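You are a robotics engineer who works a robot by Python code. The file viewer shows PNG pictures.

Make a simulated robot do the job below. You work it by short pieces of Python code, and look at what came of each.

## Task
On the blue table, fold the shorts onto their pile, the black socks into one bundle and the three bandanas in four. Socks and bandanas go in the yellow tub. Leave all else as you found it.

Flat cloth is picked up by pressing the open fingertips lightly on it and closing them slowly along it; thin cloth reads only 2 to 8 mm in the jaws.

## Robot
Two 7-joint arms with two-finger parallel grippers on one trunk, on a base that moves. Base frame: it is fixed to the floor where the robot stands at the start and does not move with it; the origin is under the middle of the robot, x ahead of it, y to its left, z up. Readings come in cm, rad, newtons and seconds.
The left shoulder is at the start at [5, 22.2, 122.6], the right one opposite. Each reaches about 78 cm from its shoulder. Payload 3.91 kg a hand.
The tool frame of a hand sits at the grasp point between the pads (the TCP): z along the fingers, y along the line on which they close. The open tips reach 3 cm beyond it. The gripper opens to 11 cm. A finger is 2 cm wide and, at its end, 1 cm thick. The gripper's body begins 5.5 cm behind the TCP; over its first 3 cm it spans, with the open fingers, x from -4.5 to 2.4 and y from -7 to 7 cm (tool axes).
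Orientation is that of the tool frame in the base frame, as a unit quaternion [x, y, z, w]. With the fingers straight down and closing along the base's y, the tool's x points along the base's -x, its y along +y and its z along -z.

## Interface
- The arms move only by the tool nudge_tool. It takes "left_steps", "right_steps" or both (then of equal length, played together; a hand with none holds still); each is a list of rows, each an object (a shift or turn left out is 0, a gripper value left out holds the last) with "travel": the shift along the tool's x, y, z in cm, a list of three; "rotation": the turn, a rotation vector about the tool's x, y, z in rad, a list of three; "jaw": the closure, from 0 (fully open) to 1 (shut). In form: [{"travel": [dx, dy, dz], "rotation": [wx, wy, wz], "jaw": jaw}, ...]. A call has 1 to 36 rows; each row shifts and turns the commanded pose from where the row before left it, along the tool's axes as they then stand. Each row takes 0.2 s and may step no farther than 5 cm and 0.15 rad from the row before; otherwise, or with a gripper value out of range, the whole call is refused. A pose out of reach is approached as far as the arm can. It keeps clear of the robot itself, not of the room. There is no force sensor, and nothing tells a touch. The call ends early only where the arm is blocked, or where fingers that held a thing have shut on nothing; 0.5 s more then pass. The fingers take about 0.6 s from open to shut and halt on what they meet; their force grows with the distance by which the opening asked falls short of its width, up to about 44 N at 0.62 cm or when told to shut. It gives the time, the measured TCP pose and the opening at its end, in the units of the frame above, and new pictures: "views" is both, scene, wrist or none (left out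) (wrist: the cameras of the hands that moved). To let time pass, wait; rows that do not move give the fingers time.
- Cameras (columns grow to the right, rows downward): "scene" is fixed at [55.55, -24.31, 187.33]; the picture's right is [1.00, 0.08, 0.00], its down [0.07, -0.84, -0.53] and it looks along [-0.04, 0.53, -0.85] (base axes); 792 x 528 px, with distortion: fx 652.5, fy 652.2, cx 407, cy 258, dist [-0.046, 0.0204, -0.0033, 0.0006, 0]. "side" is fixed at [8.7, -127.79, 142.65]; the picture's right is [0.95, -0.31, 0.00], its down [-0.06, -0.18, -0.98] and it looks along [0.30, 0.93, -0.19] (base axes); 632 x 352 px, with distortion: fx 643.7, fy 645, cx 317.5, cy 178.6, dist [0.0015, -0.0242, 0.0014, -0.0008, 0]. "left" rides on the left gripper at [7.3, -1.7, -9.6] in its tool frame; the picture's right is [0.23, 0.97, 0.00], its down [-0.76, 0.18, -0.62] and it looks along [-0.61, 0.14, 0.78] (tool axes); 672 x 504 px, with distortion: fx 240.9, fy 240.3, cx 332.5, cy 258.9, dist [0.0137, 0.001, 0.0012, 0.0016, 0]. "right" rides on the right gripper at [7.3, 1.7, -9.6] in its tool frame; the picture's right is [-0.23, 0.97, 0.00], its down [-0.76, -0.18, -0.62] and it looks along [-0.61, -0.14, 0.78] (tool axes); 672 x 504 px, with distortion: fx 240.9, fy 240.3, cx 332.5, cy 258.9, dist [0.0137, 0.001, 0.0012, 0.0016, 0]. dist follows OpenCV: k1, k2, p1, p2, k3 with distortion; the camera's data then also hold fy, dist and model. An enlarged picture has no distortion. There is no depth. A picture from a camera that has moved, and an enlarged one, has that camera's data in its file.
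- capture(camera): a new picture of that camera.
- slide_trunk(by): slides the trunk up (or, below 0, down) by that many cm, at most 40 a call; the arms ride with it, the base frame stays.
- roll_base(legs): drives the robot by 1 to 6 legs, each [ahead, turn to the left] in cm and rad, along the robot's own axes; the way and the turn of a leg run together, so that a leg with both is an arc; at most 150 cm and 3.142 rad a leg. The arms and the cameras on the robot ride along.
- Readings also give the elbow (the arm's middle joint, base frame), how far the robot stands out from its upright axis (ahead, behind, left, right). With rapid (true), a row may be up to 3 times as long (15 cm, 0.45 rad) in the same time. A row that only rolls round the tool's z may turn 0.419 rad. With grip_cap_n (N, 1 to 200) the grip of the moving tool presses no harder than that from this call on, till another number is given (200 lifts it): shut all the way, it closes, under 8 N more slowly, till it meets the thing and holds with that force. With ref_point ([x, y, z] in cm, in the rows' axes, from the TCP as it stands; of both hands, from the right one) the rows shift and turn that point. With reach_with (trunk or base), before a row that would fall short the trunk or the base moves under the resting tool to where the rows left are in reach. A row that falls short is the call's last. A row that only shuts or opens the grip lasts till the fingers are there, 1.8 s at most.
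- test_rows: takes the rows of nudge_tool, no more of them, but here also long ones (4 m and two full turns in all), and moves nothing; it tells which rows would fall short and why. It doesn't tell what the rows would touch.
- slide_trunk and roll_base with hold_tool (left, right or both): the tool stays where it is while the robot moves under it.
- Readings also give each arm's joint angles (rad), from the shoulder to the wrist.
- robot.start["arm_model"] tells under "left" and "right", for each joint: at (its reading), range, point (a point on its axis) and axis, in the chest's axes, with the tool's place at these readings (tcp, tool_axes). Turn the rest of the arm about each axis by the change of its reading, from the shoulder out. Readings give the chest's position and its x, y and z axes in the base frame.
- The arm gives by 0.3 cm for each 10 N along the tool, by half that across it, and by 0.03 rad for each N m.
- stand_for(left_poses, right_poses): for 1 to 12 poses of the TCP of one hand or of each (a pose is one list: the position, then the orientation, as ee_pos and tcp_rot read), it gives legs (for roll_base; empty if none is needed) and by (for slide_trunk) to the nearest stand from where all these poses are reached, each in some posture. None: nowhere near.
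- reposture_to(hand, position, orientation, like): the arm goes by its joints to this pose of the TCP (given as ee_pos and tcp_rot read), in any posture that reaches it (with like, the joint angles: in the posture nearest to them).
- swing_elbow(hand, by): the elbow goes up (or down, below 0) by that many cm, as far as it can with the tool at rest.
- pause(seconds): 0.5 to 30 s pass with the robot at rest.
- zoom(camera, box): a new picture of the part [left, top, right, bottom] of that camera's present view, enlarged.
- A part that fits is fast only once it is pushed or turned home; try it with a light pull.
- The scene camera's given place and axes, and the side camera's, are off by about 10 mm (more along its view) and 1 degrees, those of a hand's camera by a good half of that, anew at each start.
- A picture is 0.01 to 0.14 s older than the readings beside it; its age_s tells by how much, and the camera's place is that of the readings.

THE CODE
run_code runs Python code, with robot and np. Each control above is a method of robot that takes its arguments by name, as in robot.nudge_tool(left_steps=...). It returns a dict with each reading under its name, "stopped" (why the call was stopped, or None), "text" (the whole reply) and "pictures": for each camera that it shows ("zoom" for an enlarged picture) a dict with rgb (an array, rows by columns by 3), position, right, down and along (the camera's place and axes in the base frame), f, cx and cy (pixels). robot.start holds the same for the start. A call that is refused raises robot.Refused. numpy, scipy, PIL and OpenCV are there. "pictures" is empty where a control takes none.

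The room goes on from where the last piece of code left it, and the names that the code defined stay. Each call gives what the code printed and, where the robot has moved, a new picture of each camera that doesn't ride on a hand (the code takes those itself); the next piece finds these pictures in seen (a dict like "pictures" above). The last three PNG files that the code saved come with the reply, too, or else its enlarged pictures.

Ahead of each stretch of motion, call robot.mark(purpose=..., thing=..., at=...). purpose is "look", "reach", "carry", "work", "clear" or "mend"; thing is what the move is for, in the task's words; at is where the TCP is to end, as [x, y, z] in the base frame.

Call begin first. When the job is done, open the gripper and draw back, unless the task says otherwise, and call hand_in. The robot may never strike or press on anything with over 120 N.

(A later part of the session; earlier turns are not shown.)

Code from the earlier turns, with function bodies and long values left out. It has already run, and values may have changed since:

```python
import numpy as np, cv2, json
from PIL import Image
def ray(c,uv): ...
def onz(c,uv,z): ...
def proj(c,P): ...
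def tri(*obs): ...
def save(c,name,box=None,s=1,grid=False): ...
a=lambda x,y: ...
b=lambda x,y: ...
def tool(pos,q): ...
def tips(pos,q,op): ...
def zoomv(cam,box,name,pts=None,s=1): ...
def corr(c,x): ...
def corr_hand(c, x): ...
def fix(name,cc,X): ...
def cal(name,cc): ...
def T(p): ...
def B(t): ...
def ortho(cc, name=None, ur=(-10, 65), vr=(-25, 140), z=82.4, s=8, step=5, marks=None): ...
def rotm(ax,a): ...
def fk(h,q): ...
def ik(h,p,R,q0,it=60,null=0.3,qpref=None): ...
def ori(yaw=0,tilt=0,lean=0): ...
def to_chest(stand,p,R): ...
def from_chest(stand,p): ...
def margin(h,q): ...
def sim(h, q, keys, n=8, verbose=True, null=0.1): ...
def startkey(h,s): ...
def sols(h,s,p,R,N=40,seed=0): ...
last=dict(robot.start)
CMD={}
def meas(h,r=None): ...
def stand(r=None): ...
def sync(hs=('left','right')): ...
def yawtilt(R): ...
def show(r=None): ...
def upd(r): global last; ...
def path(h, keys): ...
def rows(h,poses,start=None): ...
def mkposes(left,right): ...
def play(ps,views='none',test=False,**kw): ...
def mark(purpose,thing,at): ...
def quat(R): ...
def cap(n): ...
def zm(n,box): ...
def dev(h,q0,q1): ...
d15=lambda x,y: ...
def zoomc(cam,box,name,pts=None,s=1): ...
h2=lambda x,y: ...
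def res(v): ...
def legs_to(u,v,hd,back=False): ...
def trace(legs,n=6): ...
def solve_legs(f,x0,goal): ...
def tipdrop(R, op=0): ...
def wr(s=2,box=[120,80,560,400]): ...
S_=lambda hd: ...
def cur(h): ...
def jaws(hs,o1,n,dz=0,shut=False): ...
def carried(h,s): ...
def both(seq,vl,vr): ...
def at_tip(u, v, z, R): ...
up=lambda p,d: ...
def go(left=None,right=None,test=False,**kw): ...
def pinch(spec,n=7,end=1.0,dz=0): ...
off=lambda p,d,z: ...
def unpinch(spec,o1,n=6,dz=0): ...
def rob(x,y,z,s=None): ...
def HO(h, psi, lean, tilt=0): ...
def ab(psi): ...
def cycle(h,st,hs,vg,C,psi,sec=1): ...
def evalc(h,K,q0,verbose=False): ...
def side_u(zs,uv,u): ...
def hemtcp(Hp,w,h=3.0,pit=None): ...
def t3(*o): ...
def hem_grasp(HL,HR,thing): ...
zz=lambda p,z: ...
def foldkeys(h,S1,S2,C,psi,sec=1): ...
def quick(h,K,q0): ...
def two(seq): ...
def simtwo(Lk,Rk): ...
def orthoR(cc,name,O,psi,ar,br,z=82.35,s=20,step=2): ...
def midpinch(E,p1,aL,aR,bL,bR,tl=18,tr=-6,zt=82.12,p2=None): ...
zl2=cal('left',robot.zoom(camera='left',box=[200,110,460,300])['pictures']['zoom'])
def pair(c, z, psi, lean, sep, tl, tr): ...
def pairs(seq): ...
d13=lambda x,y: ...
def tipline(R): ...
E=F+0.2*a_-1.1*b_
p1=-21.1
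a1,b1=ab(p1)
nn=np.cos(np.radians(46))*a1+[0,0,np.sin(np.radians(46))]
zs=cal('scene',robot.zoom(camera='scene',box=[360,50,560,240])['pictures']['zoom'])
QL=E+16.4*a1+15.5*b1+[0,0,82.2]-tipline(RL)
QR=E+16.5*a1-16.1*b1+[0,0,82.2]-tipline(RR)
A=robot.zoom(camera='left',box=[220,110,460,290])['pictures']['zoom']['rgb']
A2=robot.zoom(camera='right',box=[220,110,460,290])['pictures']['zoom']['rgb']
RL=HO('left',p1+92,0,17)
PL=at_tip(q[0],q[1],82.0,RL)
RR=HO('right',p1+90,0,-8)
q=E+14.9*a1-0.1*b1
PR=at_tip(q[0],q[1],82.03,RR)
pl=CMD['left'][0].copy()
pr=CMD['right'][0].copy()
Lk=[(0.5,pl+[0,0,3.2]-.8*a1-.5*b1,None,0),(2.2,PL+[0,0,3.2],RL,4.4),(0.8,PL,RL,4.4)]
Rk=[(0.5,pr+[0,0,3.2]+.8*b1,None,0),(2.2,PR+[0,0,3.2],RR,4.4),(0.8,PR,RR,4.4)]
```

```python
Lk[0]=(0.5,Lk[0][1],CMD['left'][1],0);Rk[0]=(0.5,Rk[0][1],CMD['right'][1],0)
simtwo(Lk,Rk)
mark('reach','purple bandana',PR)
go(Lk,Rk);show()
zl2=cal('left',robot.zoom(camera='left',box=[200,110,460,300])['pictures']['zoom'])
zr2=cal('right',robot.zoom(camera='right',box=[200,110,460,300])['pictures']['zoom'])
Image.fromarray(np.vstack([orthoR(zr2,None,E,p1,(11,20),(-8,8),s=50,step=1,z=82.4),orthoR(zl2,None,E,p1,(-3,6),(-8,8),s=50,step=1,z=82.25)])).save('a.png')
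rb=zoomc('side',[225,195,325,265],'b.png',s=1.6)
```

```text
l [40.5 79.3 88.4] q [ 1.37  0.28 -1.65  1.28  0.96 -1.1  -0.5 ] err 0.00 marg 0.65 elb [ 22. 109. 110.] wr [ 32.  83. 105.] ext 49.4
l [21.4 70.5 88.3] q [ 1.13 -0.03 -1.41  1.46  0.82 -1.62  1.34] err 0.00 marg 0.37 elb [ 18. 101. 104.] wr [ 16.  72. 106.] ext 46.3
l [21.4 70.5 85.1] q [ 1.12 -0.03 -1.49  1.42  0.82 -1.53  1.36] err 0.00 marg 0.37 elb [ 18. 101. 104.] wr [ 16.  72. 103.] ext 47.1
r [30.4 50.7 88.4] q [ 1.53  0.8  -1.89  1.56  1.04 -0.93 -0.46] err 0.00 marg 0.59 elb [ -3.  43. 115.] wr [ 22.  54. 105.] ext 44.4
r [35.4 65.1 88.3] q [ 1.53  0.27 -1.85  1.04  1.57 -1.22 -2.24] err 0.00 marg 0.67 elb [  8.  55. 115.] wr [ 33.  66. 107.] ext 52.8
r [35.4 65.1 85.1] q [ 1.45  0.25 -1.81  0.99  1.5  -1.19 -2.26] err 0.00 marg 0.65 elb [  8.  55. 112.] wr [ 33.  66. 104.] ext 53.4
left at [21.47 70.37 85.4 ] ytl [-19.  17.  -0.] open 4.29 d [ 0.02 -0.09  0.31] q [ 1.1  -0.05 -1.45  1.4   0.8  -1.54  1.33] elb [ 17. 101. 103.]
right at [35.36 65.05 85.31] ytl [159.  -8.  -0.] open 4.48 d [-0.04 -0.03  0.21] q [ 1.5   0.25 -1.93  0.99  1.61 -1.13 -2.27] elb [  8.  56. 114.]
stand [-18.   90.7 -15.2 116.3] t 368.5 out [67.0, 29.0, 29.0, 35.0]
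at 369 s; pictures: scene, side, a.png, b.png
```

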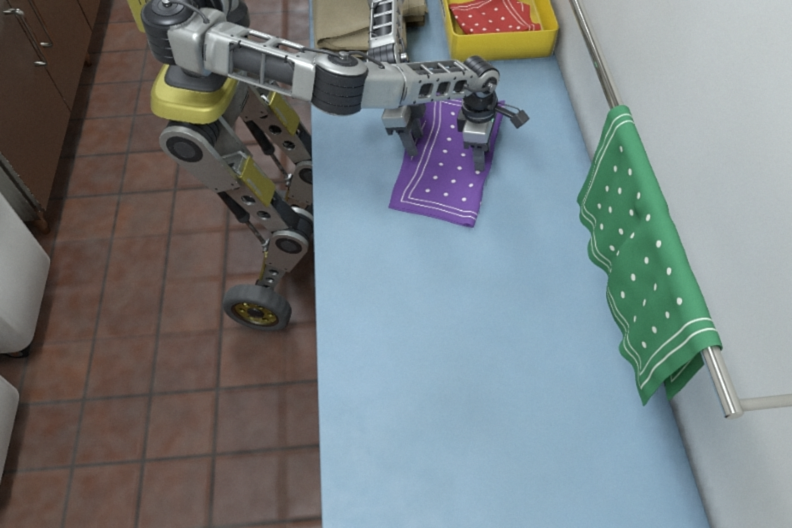

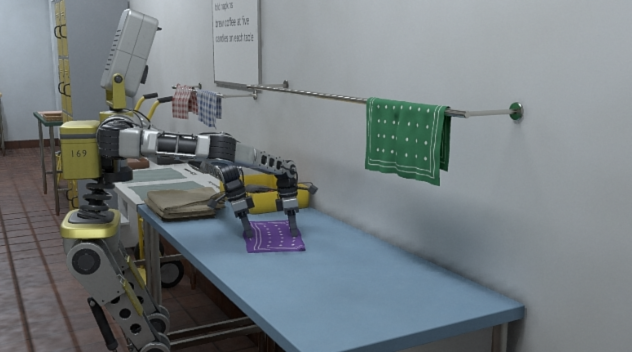

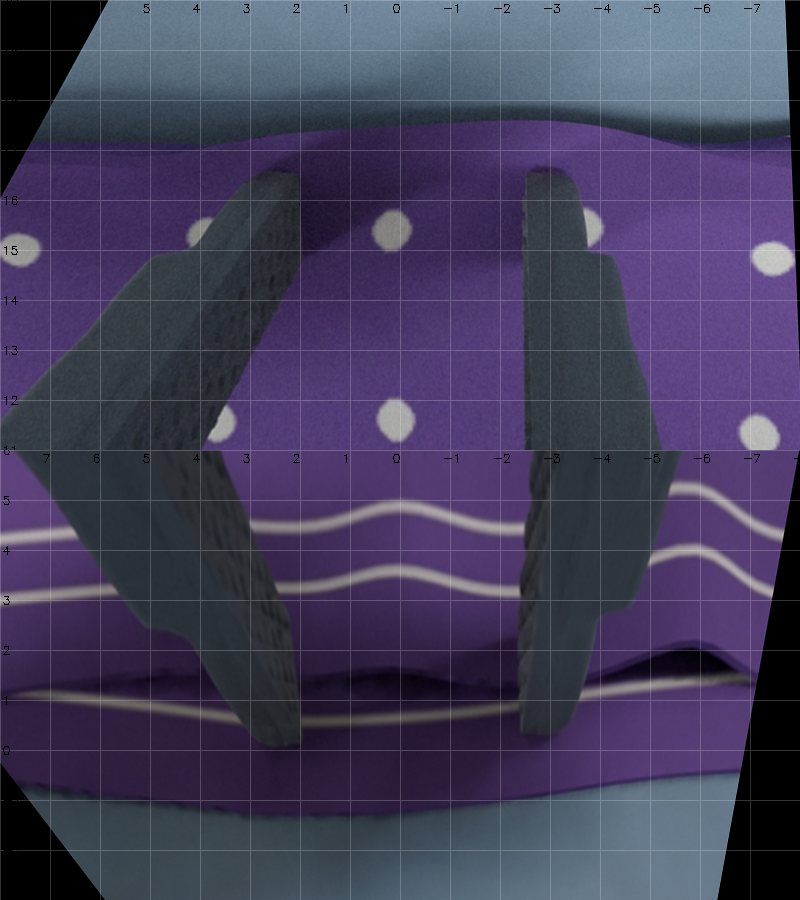

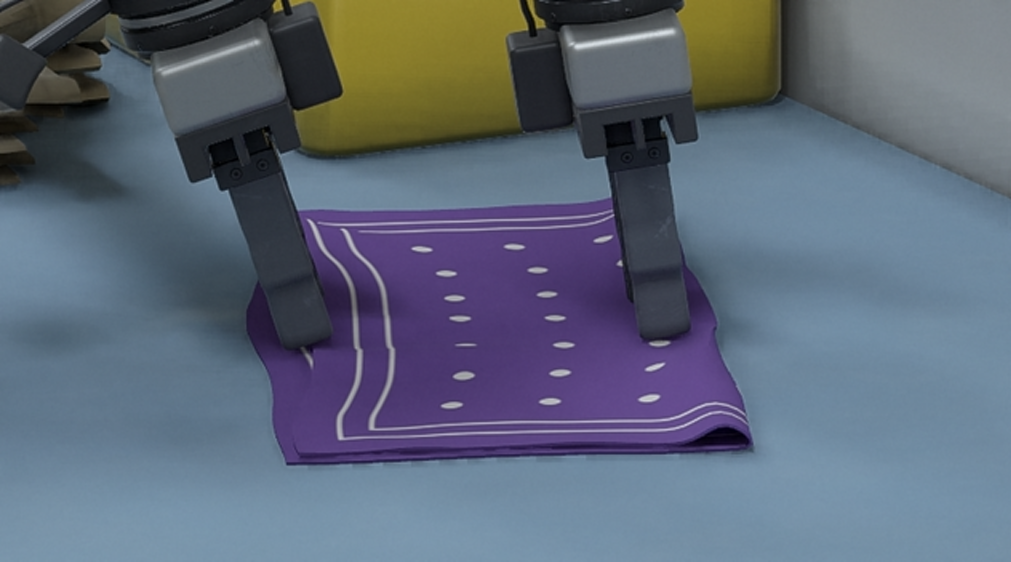

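```python
mark('reach','purple bandana',PR)
oo=list(np.linspace(4.0,1.0,7))+[0,0]
play({'left':[(PL,RL,o) for o in oo],'right':[(PR,RR,o) for o in oo]});show()
A=robot.zoom(camera='left',box=[230,120,430,270])['pictures']['zoom']['rgb'];A2=robot.zoom(camera='right',box=[230,120,430,270])['pictures']['zoom']['rgb']
Image.fromarray(np.hstack([A,A2])).save('c.png')
rb=zoomc('side',[225,195,325,265],'b.png',s=1.6)
```

```text
left at [21.5  70.37 85.4 ] ytl [-19.  17.  -0.] open 0.34 d [ 0.05 -0.09  0.31] q [ 1.1  -0.05 -1.45  1.39  0.8  -1.54  1.33] elb [ 17. 101. 103.]
right at [35.34 65.12 85.35] ytl [159.  -8.   0.] open 0.34 d [-0.06  0.04  0.25] q [ 1.5   0.24 -1.93  0.99  1.61 -1.13 -2.26] elb [  8.  56. 114.]
stand [-18.   90.7 -15.2 116.3] t 376.7 out [66.0, 29.0, 29.0, 35.0]
at 377 s; pictures: scene, side, c.png, b.png
```

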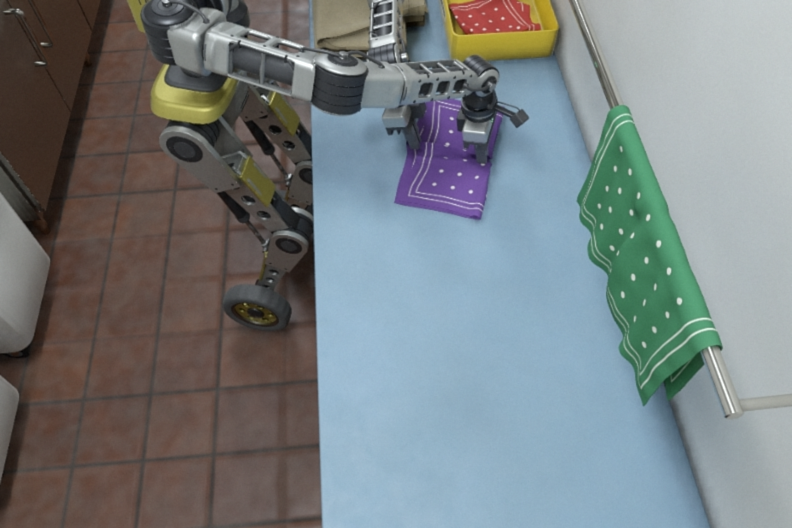

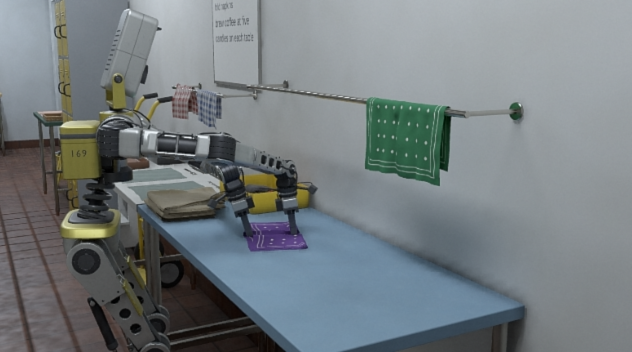

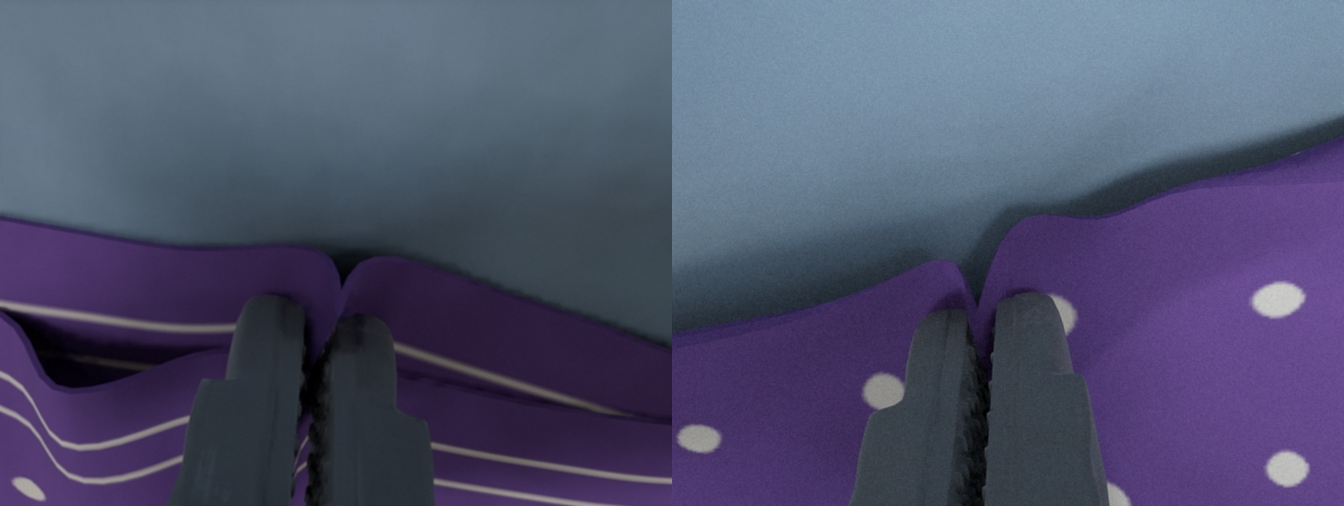

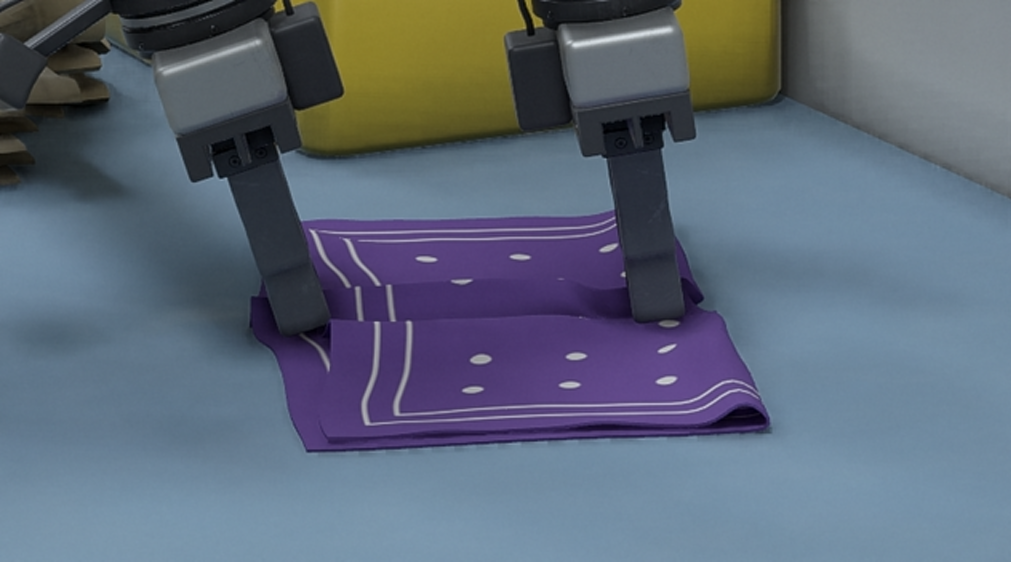

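```python
c0=(CMD['left'][0]+CMD['right'][0])/2;S=14.7
lift=[(0.9,c0[:2],90,69,0,14.85,17,-8,0),(1.2,c0[:2]+[-1.5,1.5],100,62,0,14.8,17,-4,0),(1.7,(24,77),110,12,22,S,15,5,0),(0.7,(24.5,78.5),111.5,-10,34,S,14,8,0)]
Lk,Rk=pairs(lift)
mark('carry','purple bandana',[38,101.3,88])
go(Lk,Rk)
ra=zoomc('side',[215,125,305,225],'a.png',s=2)
rb=zoomc('scene',[370,0,510,130],'b.png',s=1.2)
A=robot.zoom(camera='left',box=[130,30,490,300])['pictures']['zoom']['rgb'];A2=robot.zoom(camera='right',box=[180,30,540,300])['pictures']['zoom']['rgb']
Image.fromarray(np.hstack([A,A2])).save('c.png')
upd(robot.roll_base(legs=[[0,float(np.radians(12-stand()[2]))]]));sync();show()
```

```text
left at [ 23.38 106.38 111.52] ytl [-72.  14.  34.] open 0.34 d [0. 0. 0.] q [ 1.7   0.61 -1.32  2.11  1.24 -1.54 -0.07] elb [  3. 134. 120.]
right at [ 27.75  92.33 111.56] ytl [107.   8. -34.] open 0.3 d [0. 0. 0.] q [ 2.16  0.68 -1.84  2.07  1.48 -1.14 -0.25] elb [ 15.  58. 130.]
stand [-18.2  91.4  12.2 116.3] t 384.8 out [48.0, 29.0, 44.0, 46.0]
at 385 s; pictures: scene, side, a.png, b.png, c.png
```

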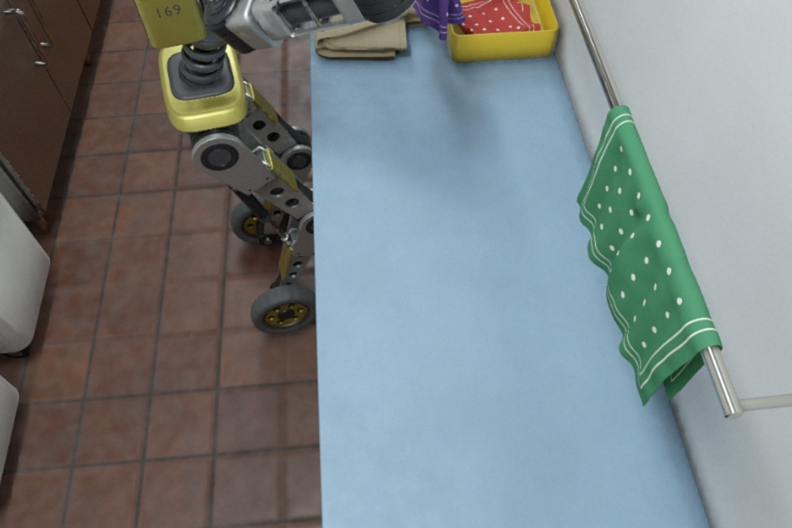

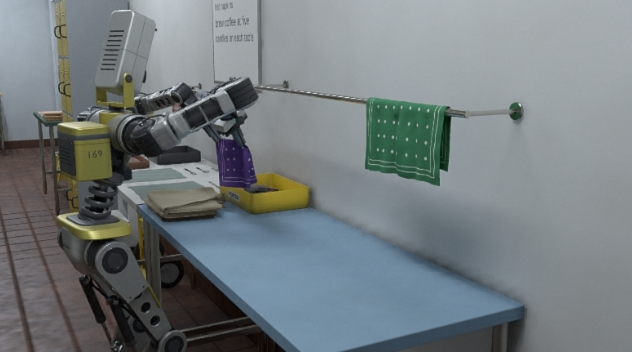

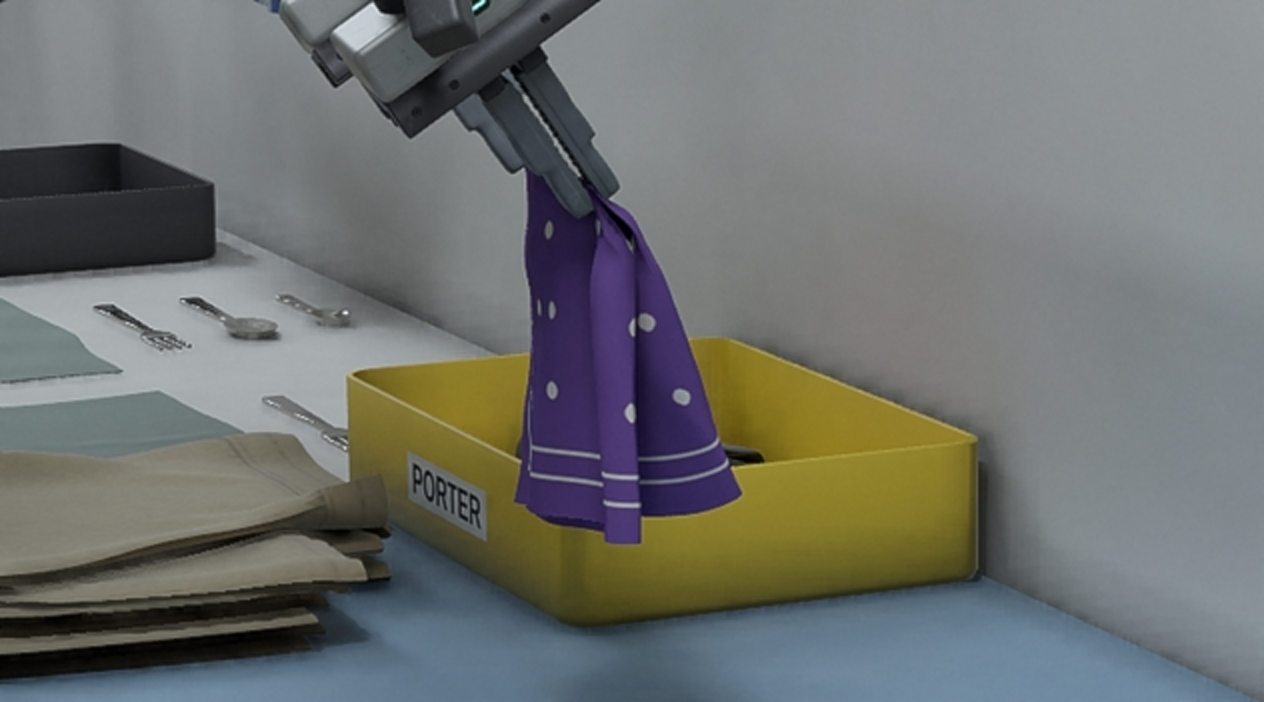

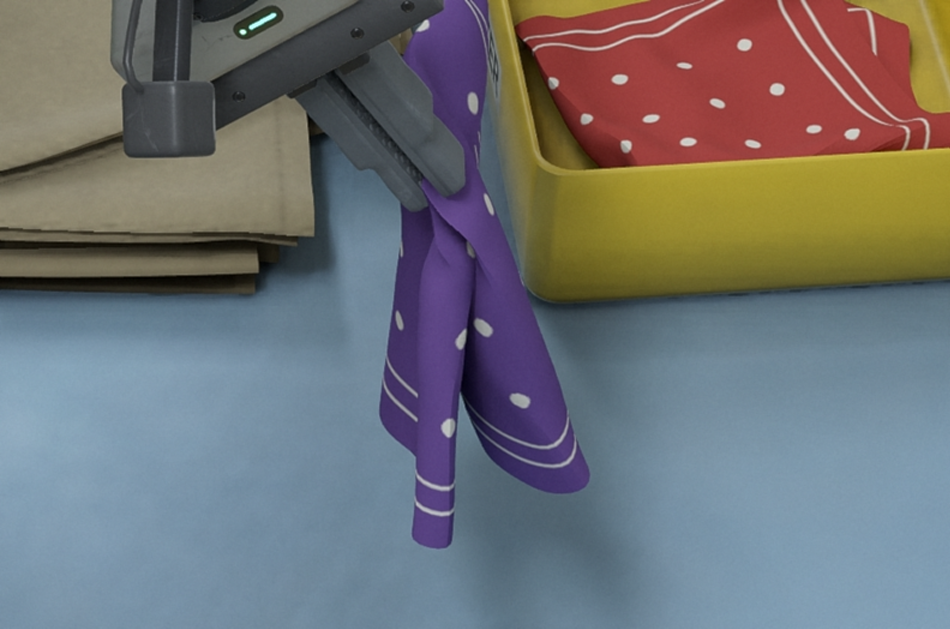

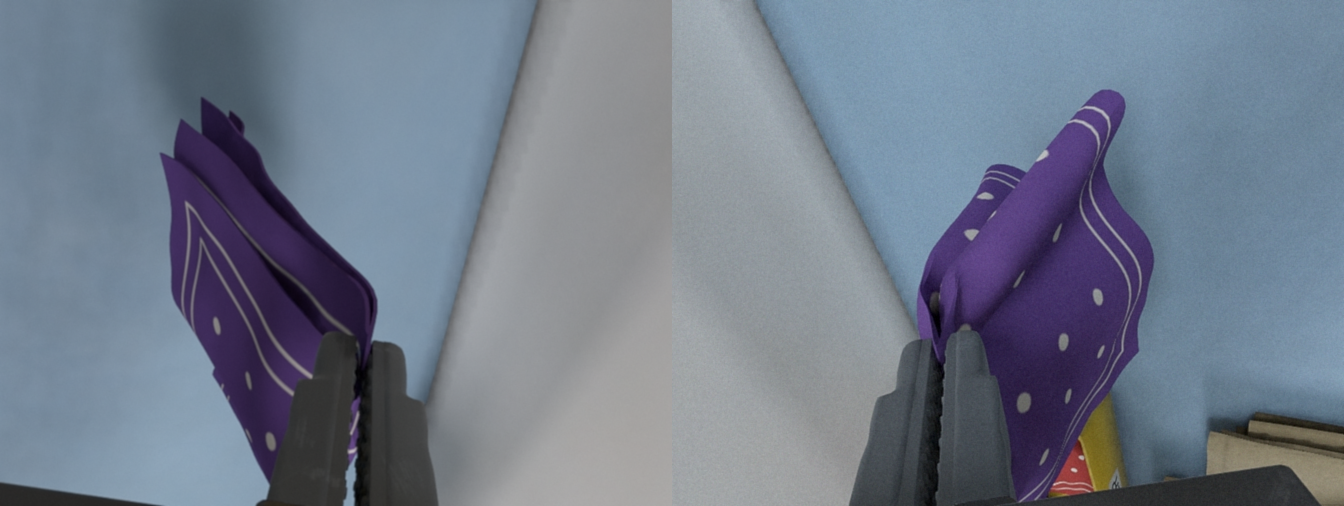

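```python
put=[(1.1,(36,105.5),111,4,48,S,14,8,0),(0.9,(48,107.3),107,-1,56,S,14,8,0),(0.8,(52,107.8),102.7,-1.5,56,S,14,8,0),(0.6,(50.3,108.2),100.3,-1,54,S,14,8,0),(0.7,(45.7,108.6),98.6,0,45,S,14,8,0),(0.8,(41.3,108.8),93.7,0,31,S,14,8,0),(0.6,(38.9,108.8),90.4,0,23,S,14,8,0),(0.6,(37.8,108.8),88.1,0,20,S,14,8,0)]
Lk,Rk=pairs(put);go(Lk,Rk);show()
zl=cal('left',robot.zoom(camera='left',box=[150,40,570,355])['pictures']['zoom']);zr=cal('right',robot.zoom(camera='right',box=[100,40,520,355])['pictures']['zoom'])
Image.fromarray(np.hstack([zl['rgb'],zr['rgb']])).save('c.png')
r_=zoomc('scene',[440,0,570,80],'b.png',s=1.3)
```

```text
left at [ 37.74 116.26  88.06] ytl [-90.  14.  20.] open 0.34 d [-0.06  0.11 -0.04] q [ 1.3   0.5  -1.47  1.18  1.44 -1.03 -1.18] elb [  5. 132. 109.]
right at [ 37.77 101.58  88.11] ytl [ 90.   8. -20.] open 0.3 d [-0.03  0.13  0.01] q [ 1.57  0.17 -1.94  1.24  1.36 -1.   -0.19] elb [ 21.  74. 116.]
stand [-18.2  91.4  12.2 116.3] t 392.1 out [64.0, 29.0, 41.0, 32.0]
at 392 s; pictures: scene, side, c.png, b.png
```

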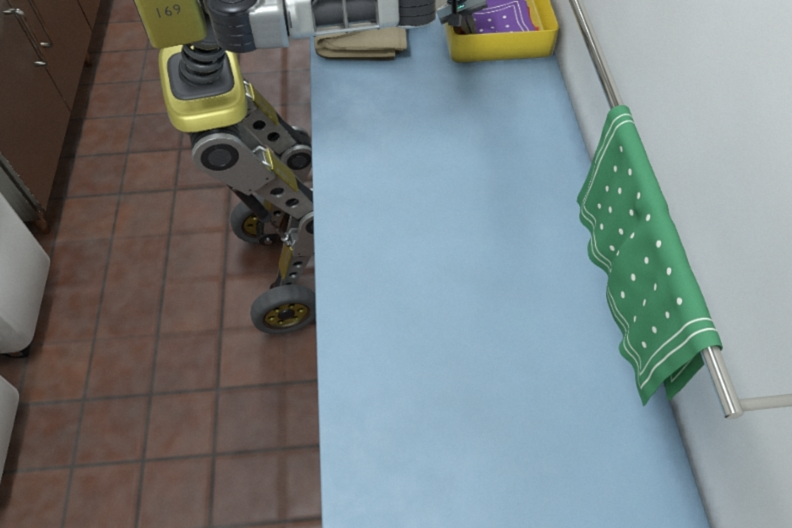

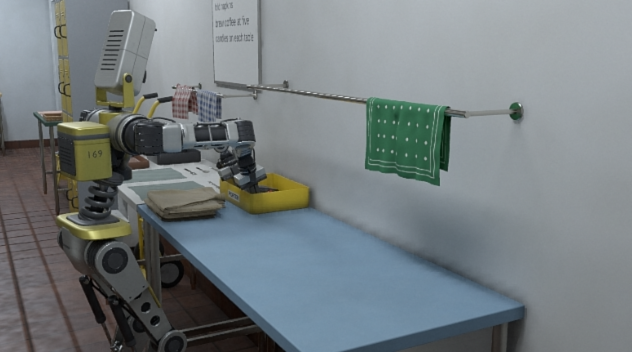

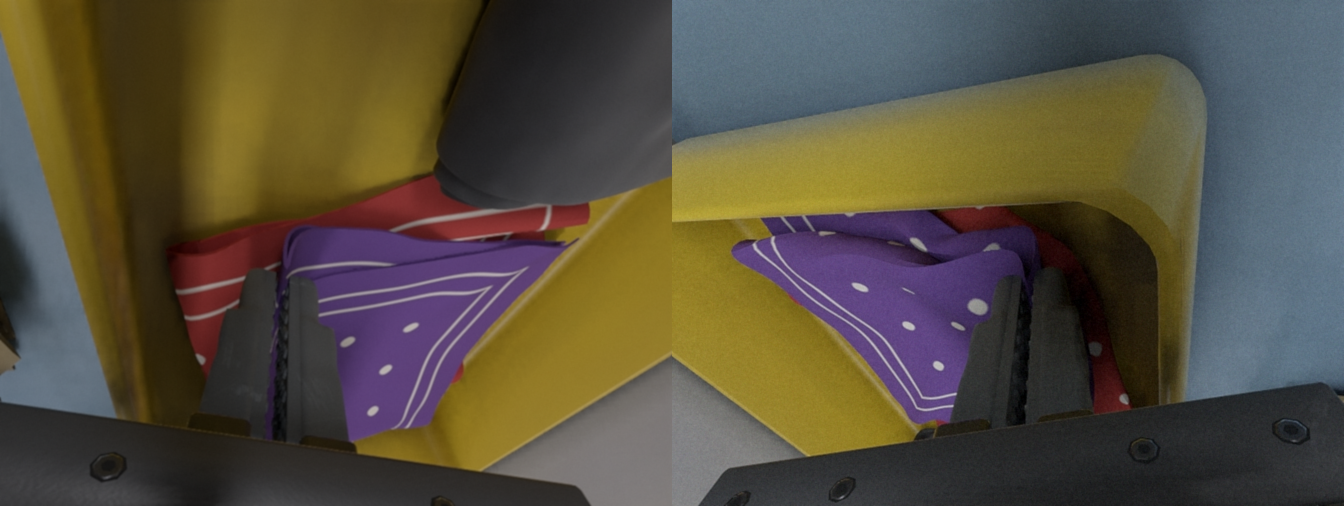

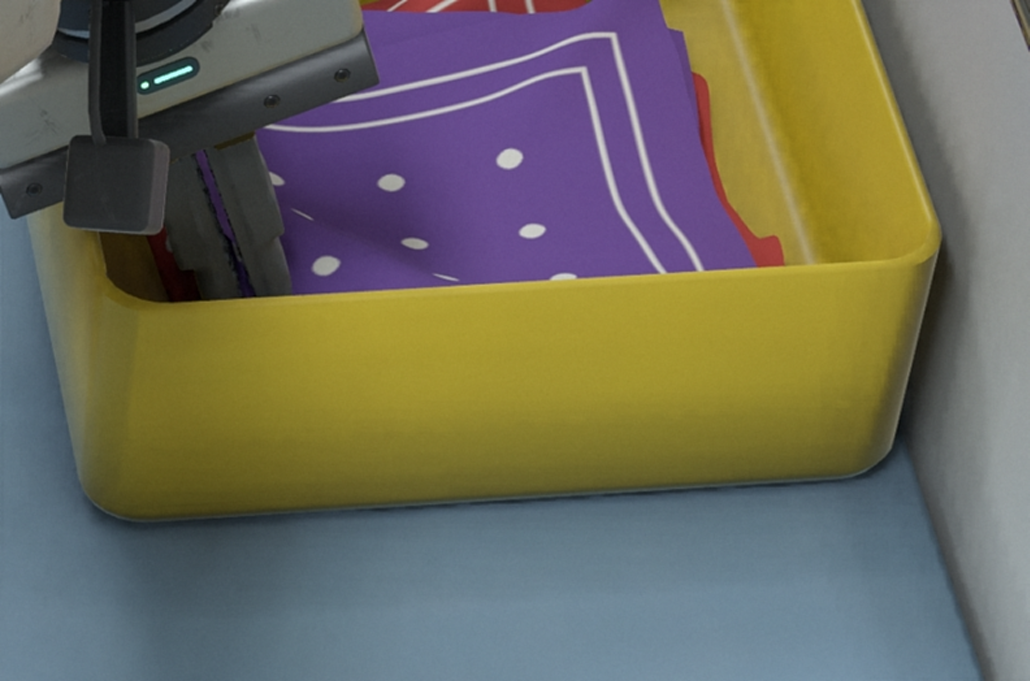

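```python
mark('clear','purple bandana',[36,100,100])
nn=np.array([np.cos(np.radians(20)),0,np.sin(np.radians(20))])
unpinch({'left':(-nn,1),'right':(-nn,1)},2.4,n=3)
Lk,Rk=pairs([(0.6,(38.1,108.8),92.3,0,20,S,14,8,2.4),(0.9,(36.5,108.6),100,2,32,17,10,6,2.4)]);go(Lk,Rk);show()
zl=cal('left',robot.zoom(camera='left',box=[170,60,530,330])['pictures']['zoom']);zr=cal('right',robot.zoom(camera='right',box=[140,60,500,330])['pictures']['zoom'])
Image.fromarray(np.hstack([zl['rgb'],zr['rgb']])).save('c.png')
kw=dict(ur=(30,60),vr=(92,125),z=83.6,s=18,step=5)
Image.fromarray(np.hstack([ortho(zl,**kw),ortho(zr,**kw)])).save('a.png')
r_=zoomc('scene',[440,0,570,80],'b.png',s=1.3)
```

```text
left at [ 36.2  117.16 100.03] ytl [-88.  10.  32.] open 2.43 d [-0.    0.06  0.03] q [ 1.49  0.68 -1.44  1.55  1.28 -1.11 -0.89] elb [  2. 136. 114.]
right at [ 36.73 100.16 100.06] ytl [ 92.   6. -32.] open 2.39 d [-0.06  0.06  0.06] q [ 1.86  0.27 -1.95  1.55  1.28 -1.12 -0.02] elb [ 20.  71. 124.]
stand [-18.2  91.4  12.2 115.8] t 395.5 out [62.0, 29.0, 46.0, 35.0]
at 395 s; pictures: scene, side, c.png, a.png, b.png
```

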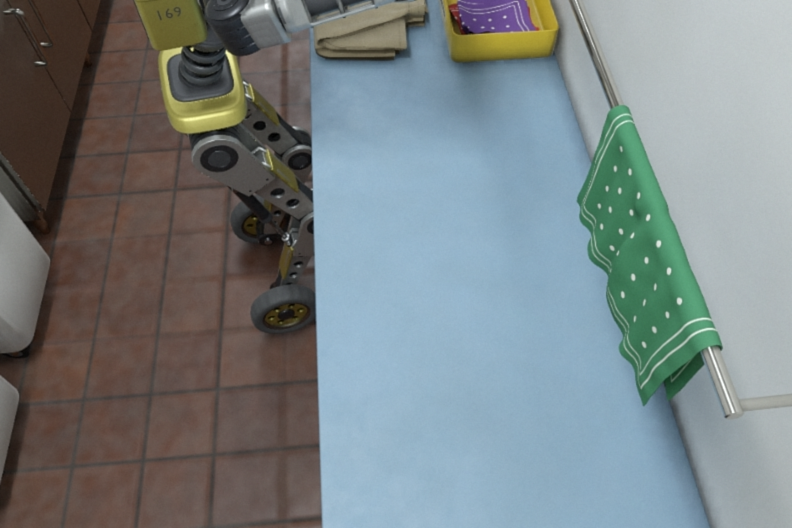

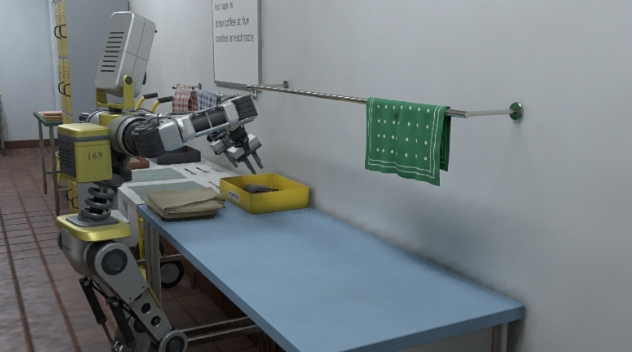

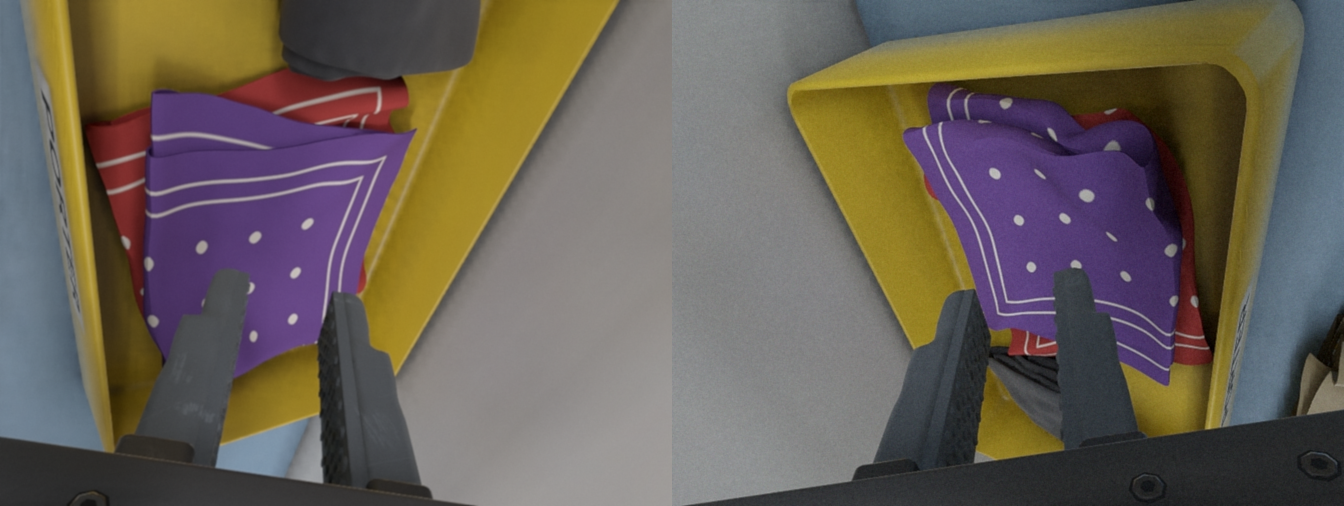

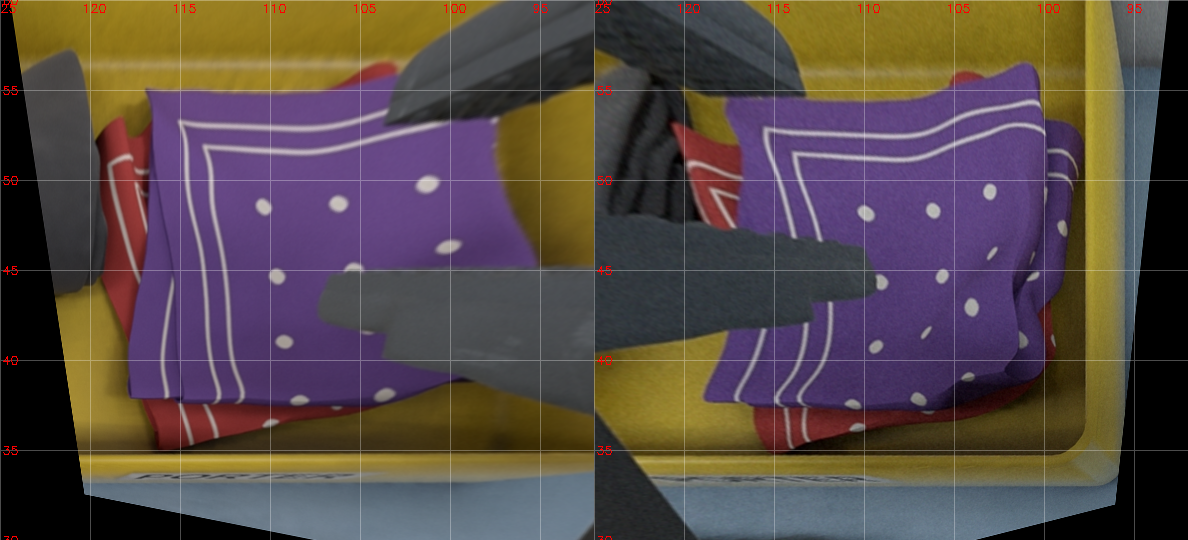

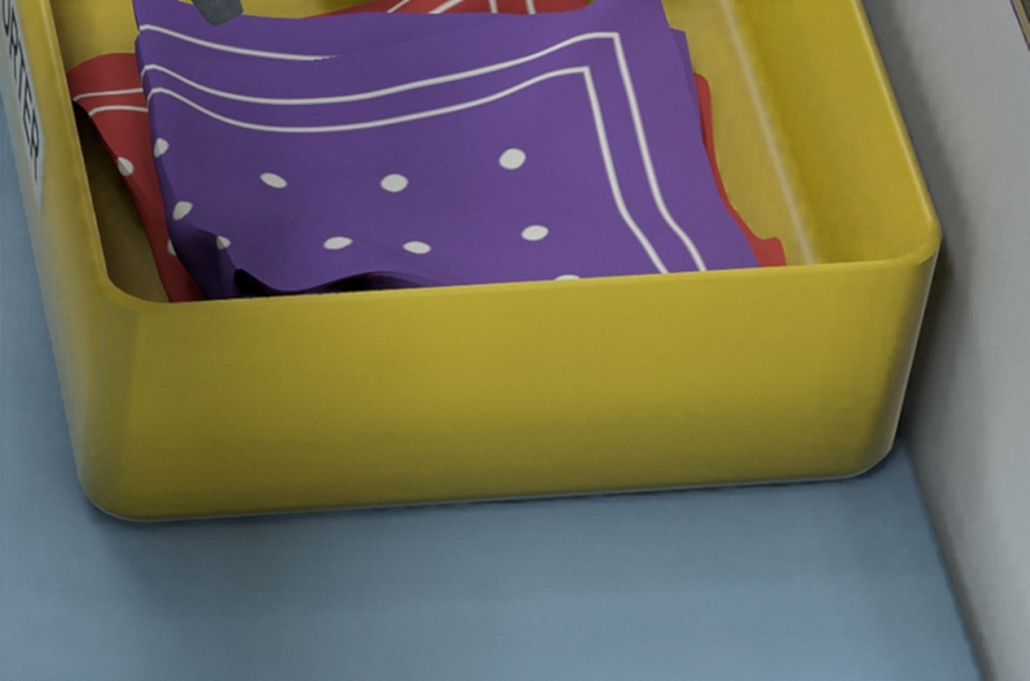

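```python
zs=cal('scene',r_)
R_=lambda x,y:(x-672,y)
for n,l_,r2,s_ in[('d1',(307,224),R_(1031,267),(512,158)),('d2',(255,237),R_(1075,265),(394,183)),('d3',(202,247),R_(1126,276),(273,180)),('d4',(295,272),R_(1019,220),(535,233)),('d5',(293,319),R_(994,173),(567,277)),('d6',(253,337),R_(1040,174),None),('d7',None,R_(1064,218),(416,247)),('d8',None,R_(1111,236),(338,243)),('ridge',(150,263),R_(1173,301),(160,147)),('ridge2',(154,321),R_(1171,249),(182,210)),('ridge3',None,R_(1149,204),(222,242))]:
    o=[]
    if l_: o.append((zl,l_))
    if r2: o.append((zr,r2))
    if s_: o.append((zs,d13(*s_)))
    print(n,t3(*o))
ra=zoomc('right',[260,90,420,230],'a.png',s=1.6)
rb=zoomc('side',[225,165,320,225],'b.png',s=1.6)
```

```text
d1 (array([ 48.65, 110.18,  83.22]), array([0.15, 0.2 , 0.1 ]))
d2 (array([ 44.8 , 109.39,  83.15]), array([0.14, 0.15, 0.09]))
d3 (array([ 40.89, 109.29,  83.59]), array([0.18, 0.19, 0.08]))
d4 (array([ 48.64, 106.24,  83.41]), array([0.17, 0.21, 0.1 ]))
d5 (array([ 48.79, 102.49,  84.62]), array([0.17, 0.2 , 0.07]))
d6 (array([ 44.92, 102.1 ,  85.36]), array([0.17, 0.17]))
d7 (array([ 44.88, 105.84,  83.34]), array([0.01, 0.01]))
d8 (array([ 42.67, 107.79,  81.95]), array([0.28, 0.28]))
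ridge (array([ 37.29, 109.49,  84.92]), array([0.17, 0.15, 0.1 ]))
ridge2 (array([ 37.35, 105.58,  85.52]), array([0.18, 0.17, 0.08]))
ridge3 (array([ 38.07, 102.75,  86.36]), array([0.01, 0.01]))
at 395 s; pictures: a.png, b.png
```

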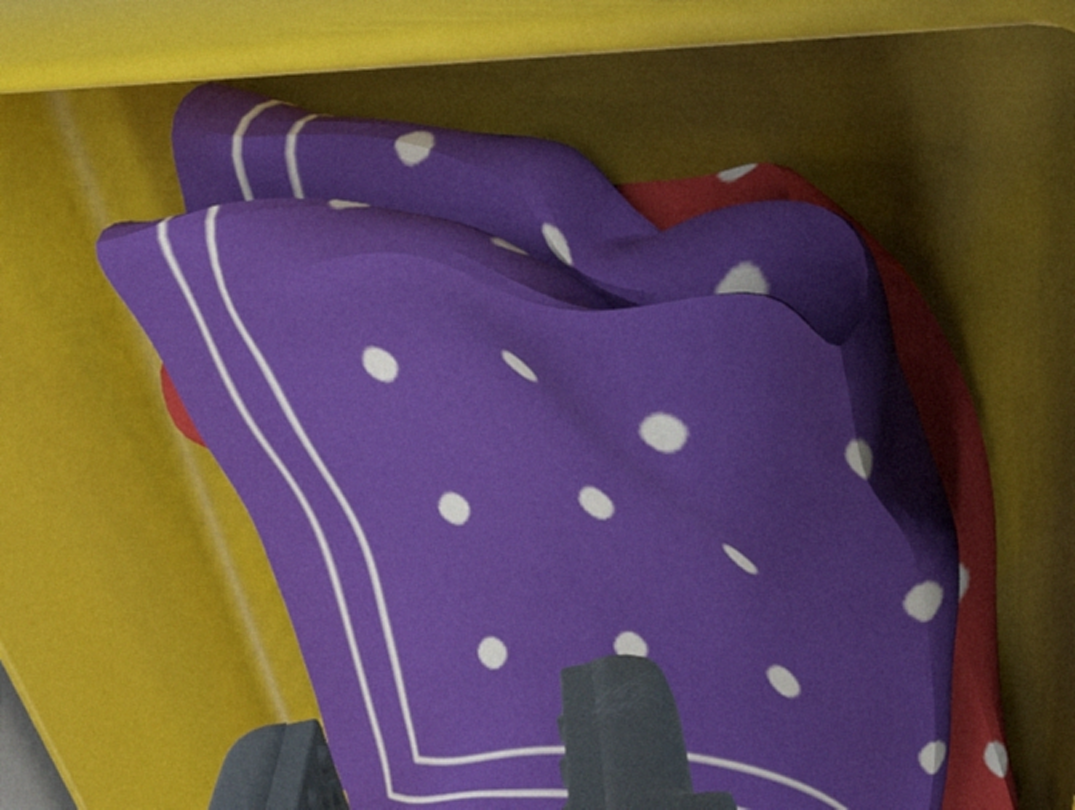

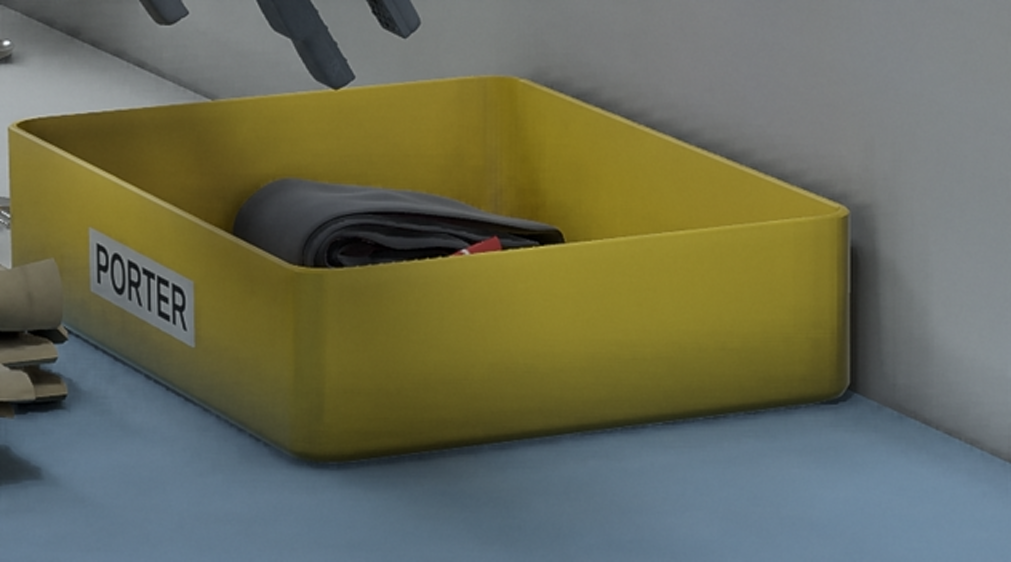

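```python
hd=stand()[2]
mark('reach','green bandana',[39.8,1.4,111])
Lk=[(1.6,rob(46,12,103),HO('left',hd,66),4)];Rk=[(1.6,rob(46,-18,103),HO('right',hd,66),4)]
simtwo(Lk,Rk);go(Lk,Rk)
goal=np.array([-18.2,48.5,-15.]);h0=stand()[2]
f=lambda x:[[-15,np.radians(-50-h0)],[6,np.radians(-40)],[x[0],0],[x[1],x[2]]]
legs=solve_legs(f,[27,19,1.3],goal);print(legs);print(trace(legs,n=3).round(1))
```

```text
l [ 24.3 112.9 103. ] q [ 1.38  0.74 -1.59  2.35  0.21 -1.6   0.03] err 0.00 marg 0.16 elb [  0. 137. 111.] wr [  7. 109. 111.] ext 26.3
r [ 30.6  83.6 103. ] q [ 1.94  0.89 -2.2   2.42  0.26 -1.33  0.33] err 0.00 marg 0.10 elb [ 15.  53. 122.] wr [ 14.  80. 111.] ext 24.5
[[-15.0, -1.0858786562039486], [6.0, -0.6981317007977318], [27.101004862677467, 0.0], [20.240816006828688, 1.3089969389957394]]
[[-23.1  91.3  -8.5]
 [-27.8  92.9 -29.3]
 [-31.7  96.1 -50. ]
 [-30.6  94.4 -63.3]
 [-29.9  92.5 -76.7]
 [-29.7  90.5 -90. ]
 [-29.7  81.5 -90. ]
 [-29.7  72.5 -90. ]
 [-29.7  63.4 -90. ]
 [-28.2  56.9 -65. ]
 [-24.1  51.6 -40. ]
 [-18.2  48.5 -15. ]]
at 397 s; pictures: scene, side
```

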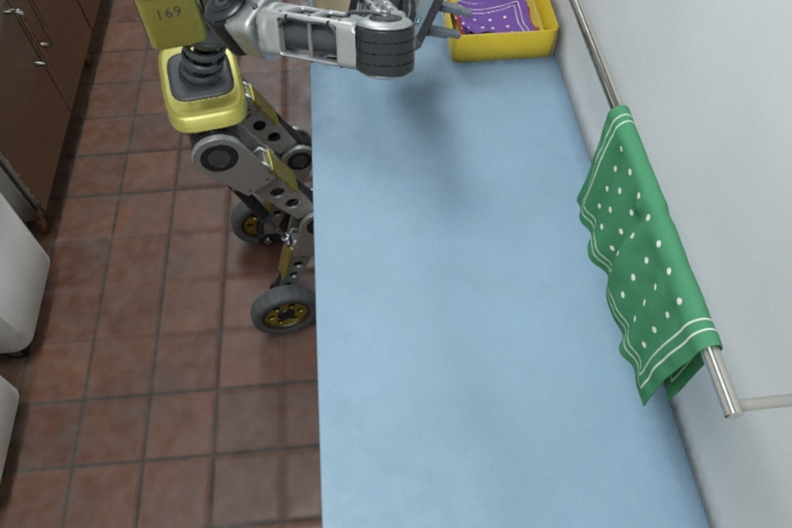

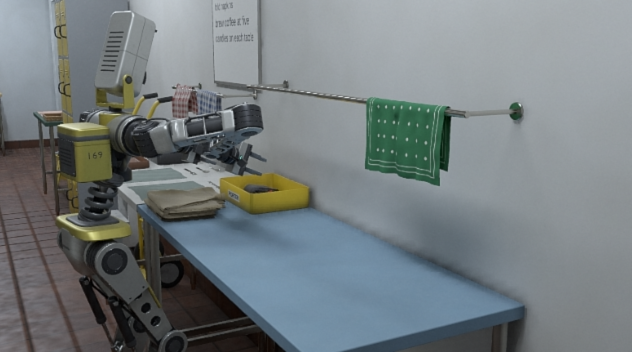

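```python
upd(robot.roll_base(legs=legs[:2]));sync();print(last['stopped'],np.round(stand(),1))
f=lambda x:[[x[0],0],[x[1],x[2]]]
l2=solve_legs(f,[27,19,1.3],goal);print(l2)
upd(robot.roll_base(legs=l2));sync();show()
ra=zoomc('side',[355,85,465,195],'a.png',s=2)
rb=zoomc('scene',[560,90,740,420],'b.png',s=1.8)
```

```text
None [-29.9  90.1 -89.9 116. ]
[[26.49423398639483, 0.0], [20.53963665312402, 1.3069865819940616]]
left at [ 29.84  48.35 102.99] ytl [-105.    0.   66.] open 4.03 d [0. 0. 0.] q [ 1.36  0.76 -1.57  2.36  0.2  -1.59  0.01] elb [ 19.  81. 111.]
right at [ 21.85  19.39 103.  ] ytl [ 75.   0. -66.] open 4.03 d [0. 0. 0.] q [ 1.93  0.86 -2.19  2.41  0.27 -1.35  0.34] elb [ -6.  -0. 122.]
stand [-17.8  48.2 -15.1 116. ] t 407.8 out [50.0, 29.0, 47.0, 51.0]
at 408 s; pictures: scene, side, a.png, b.png
```

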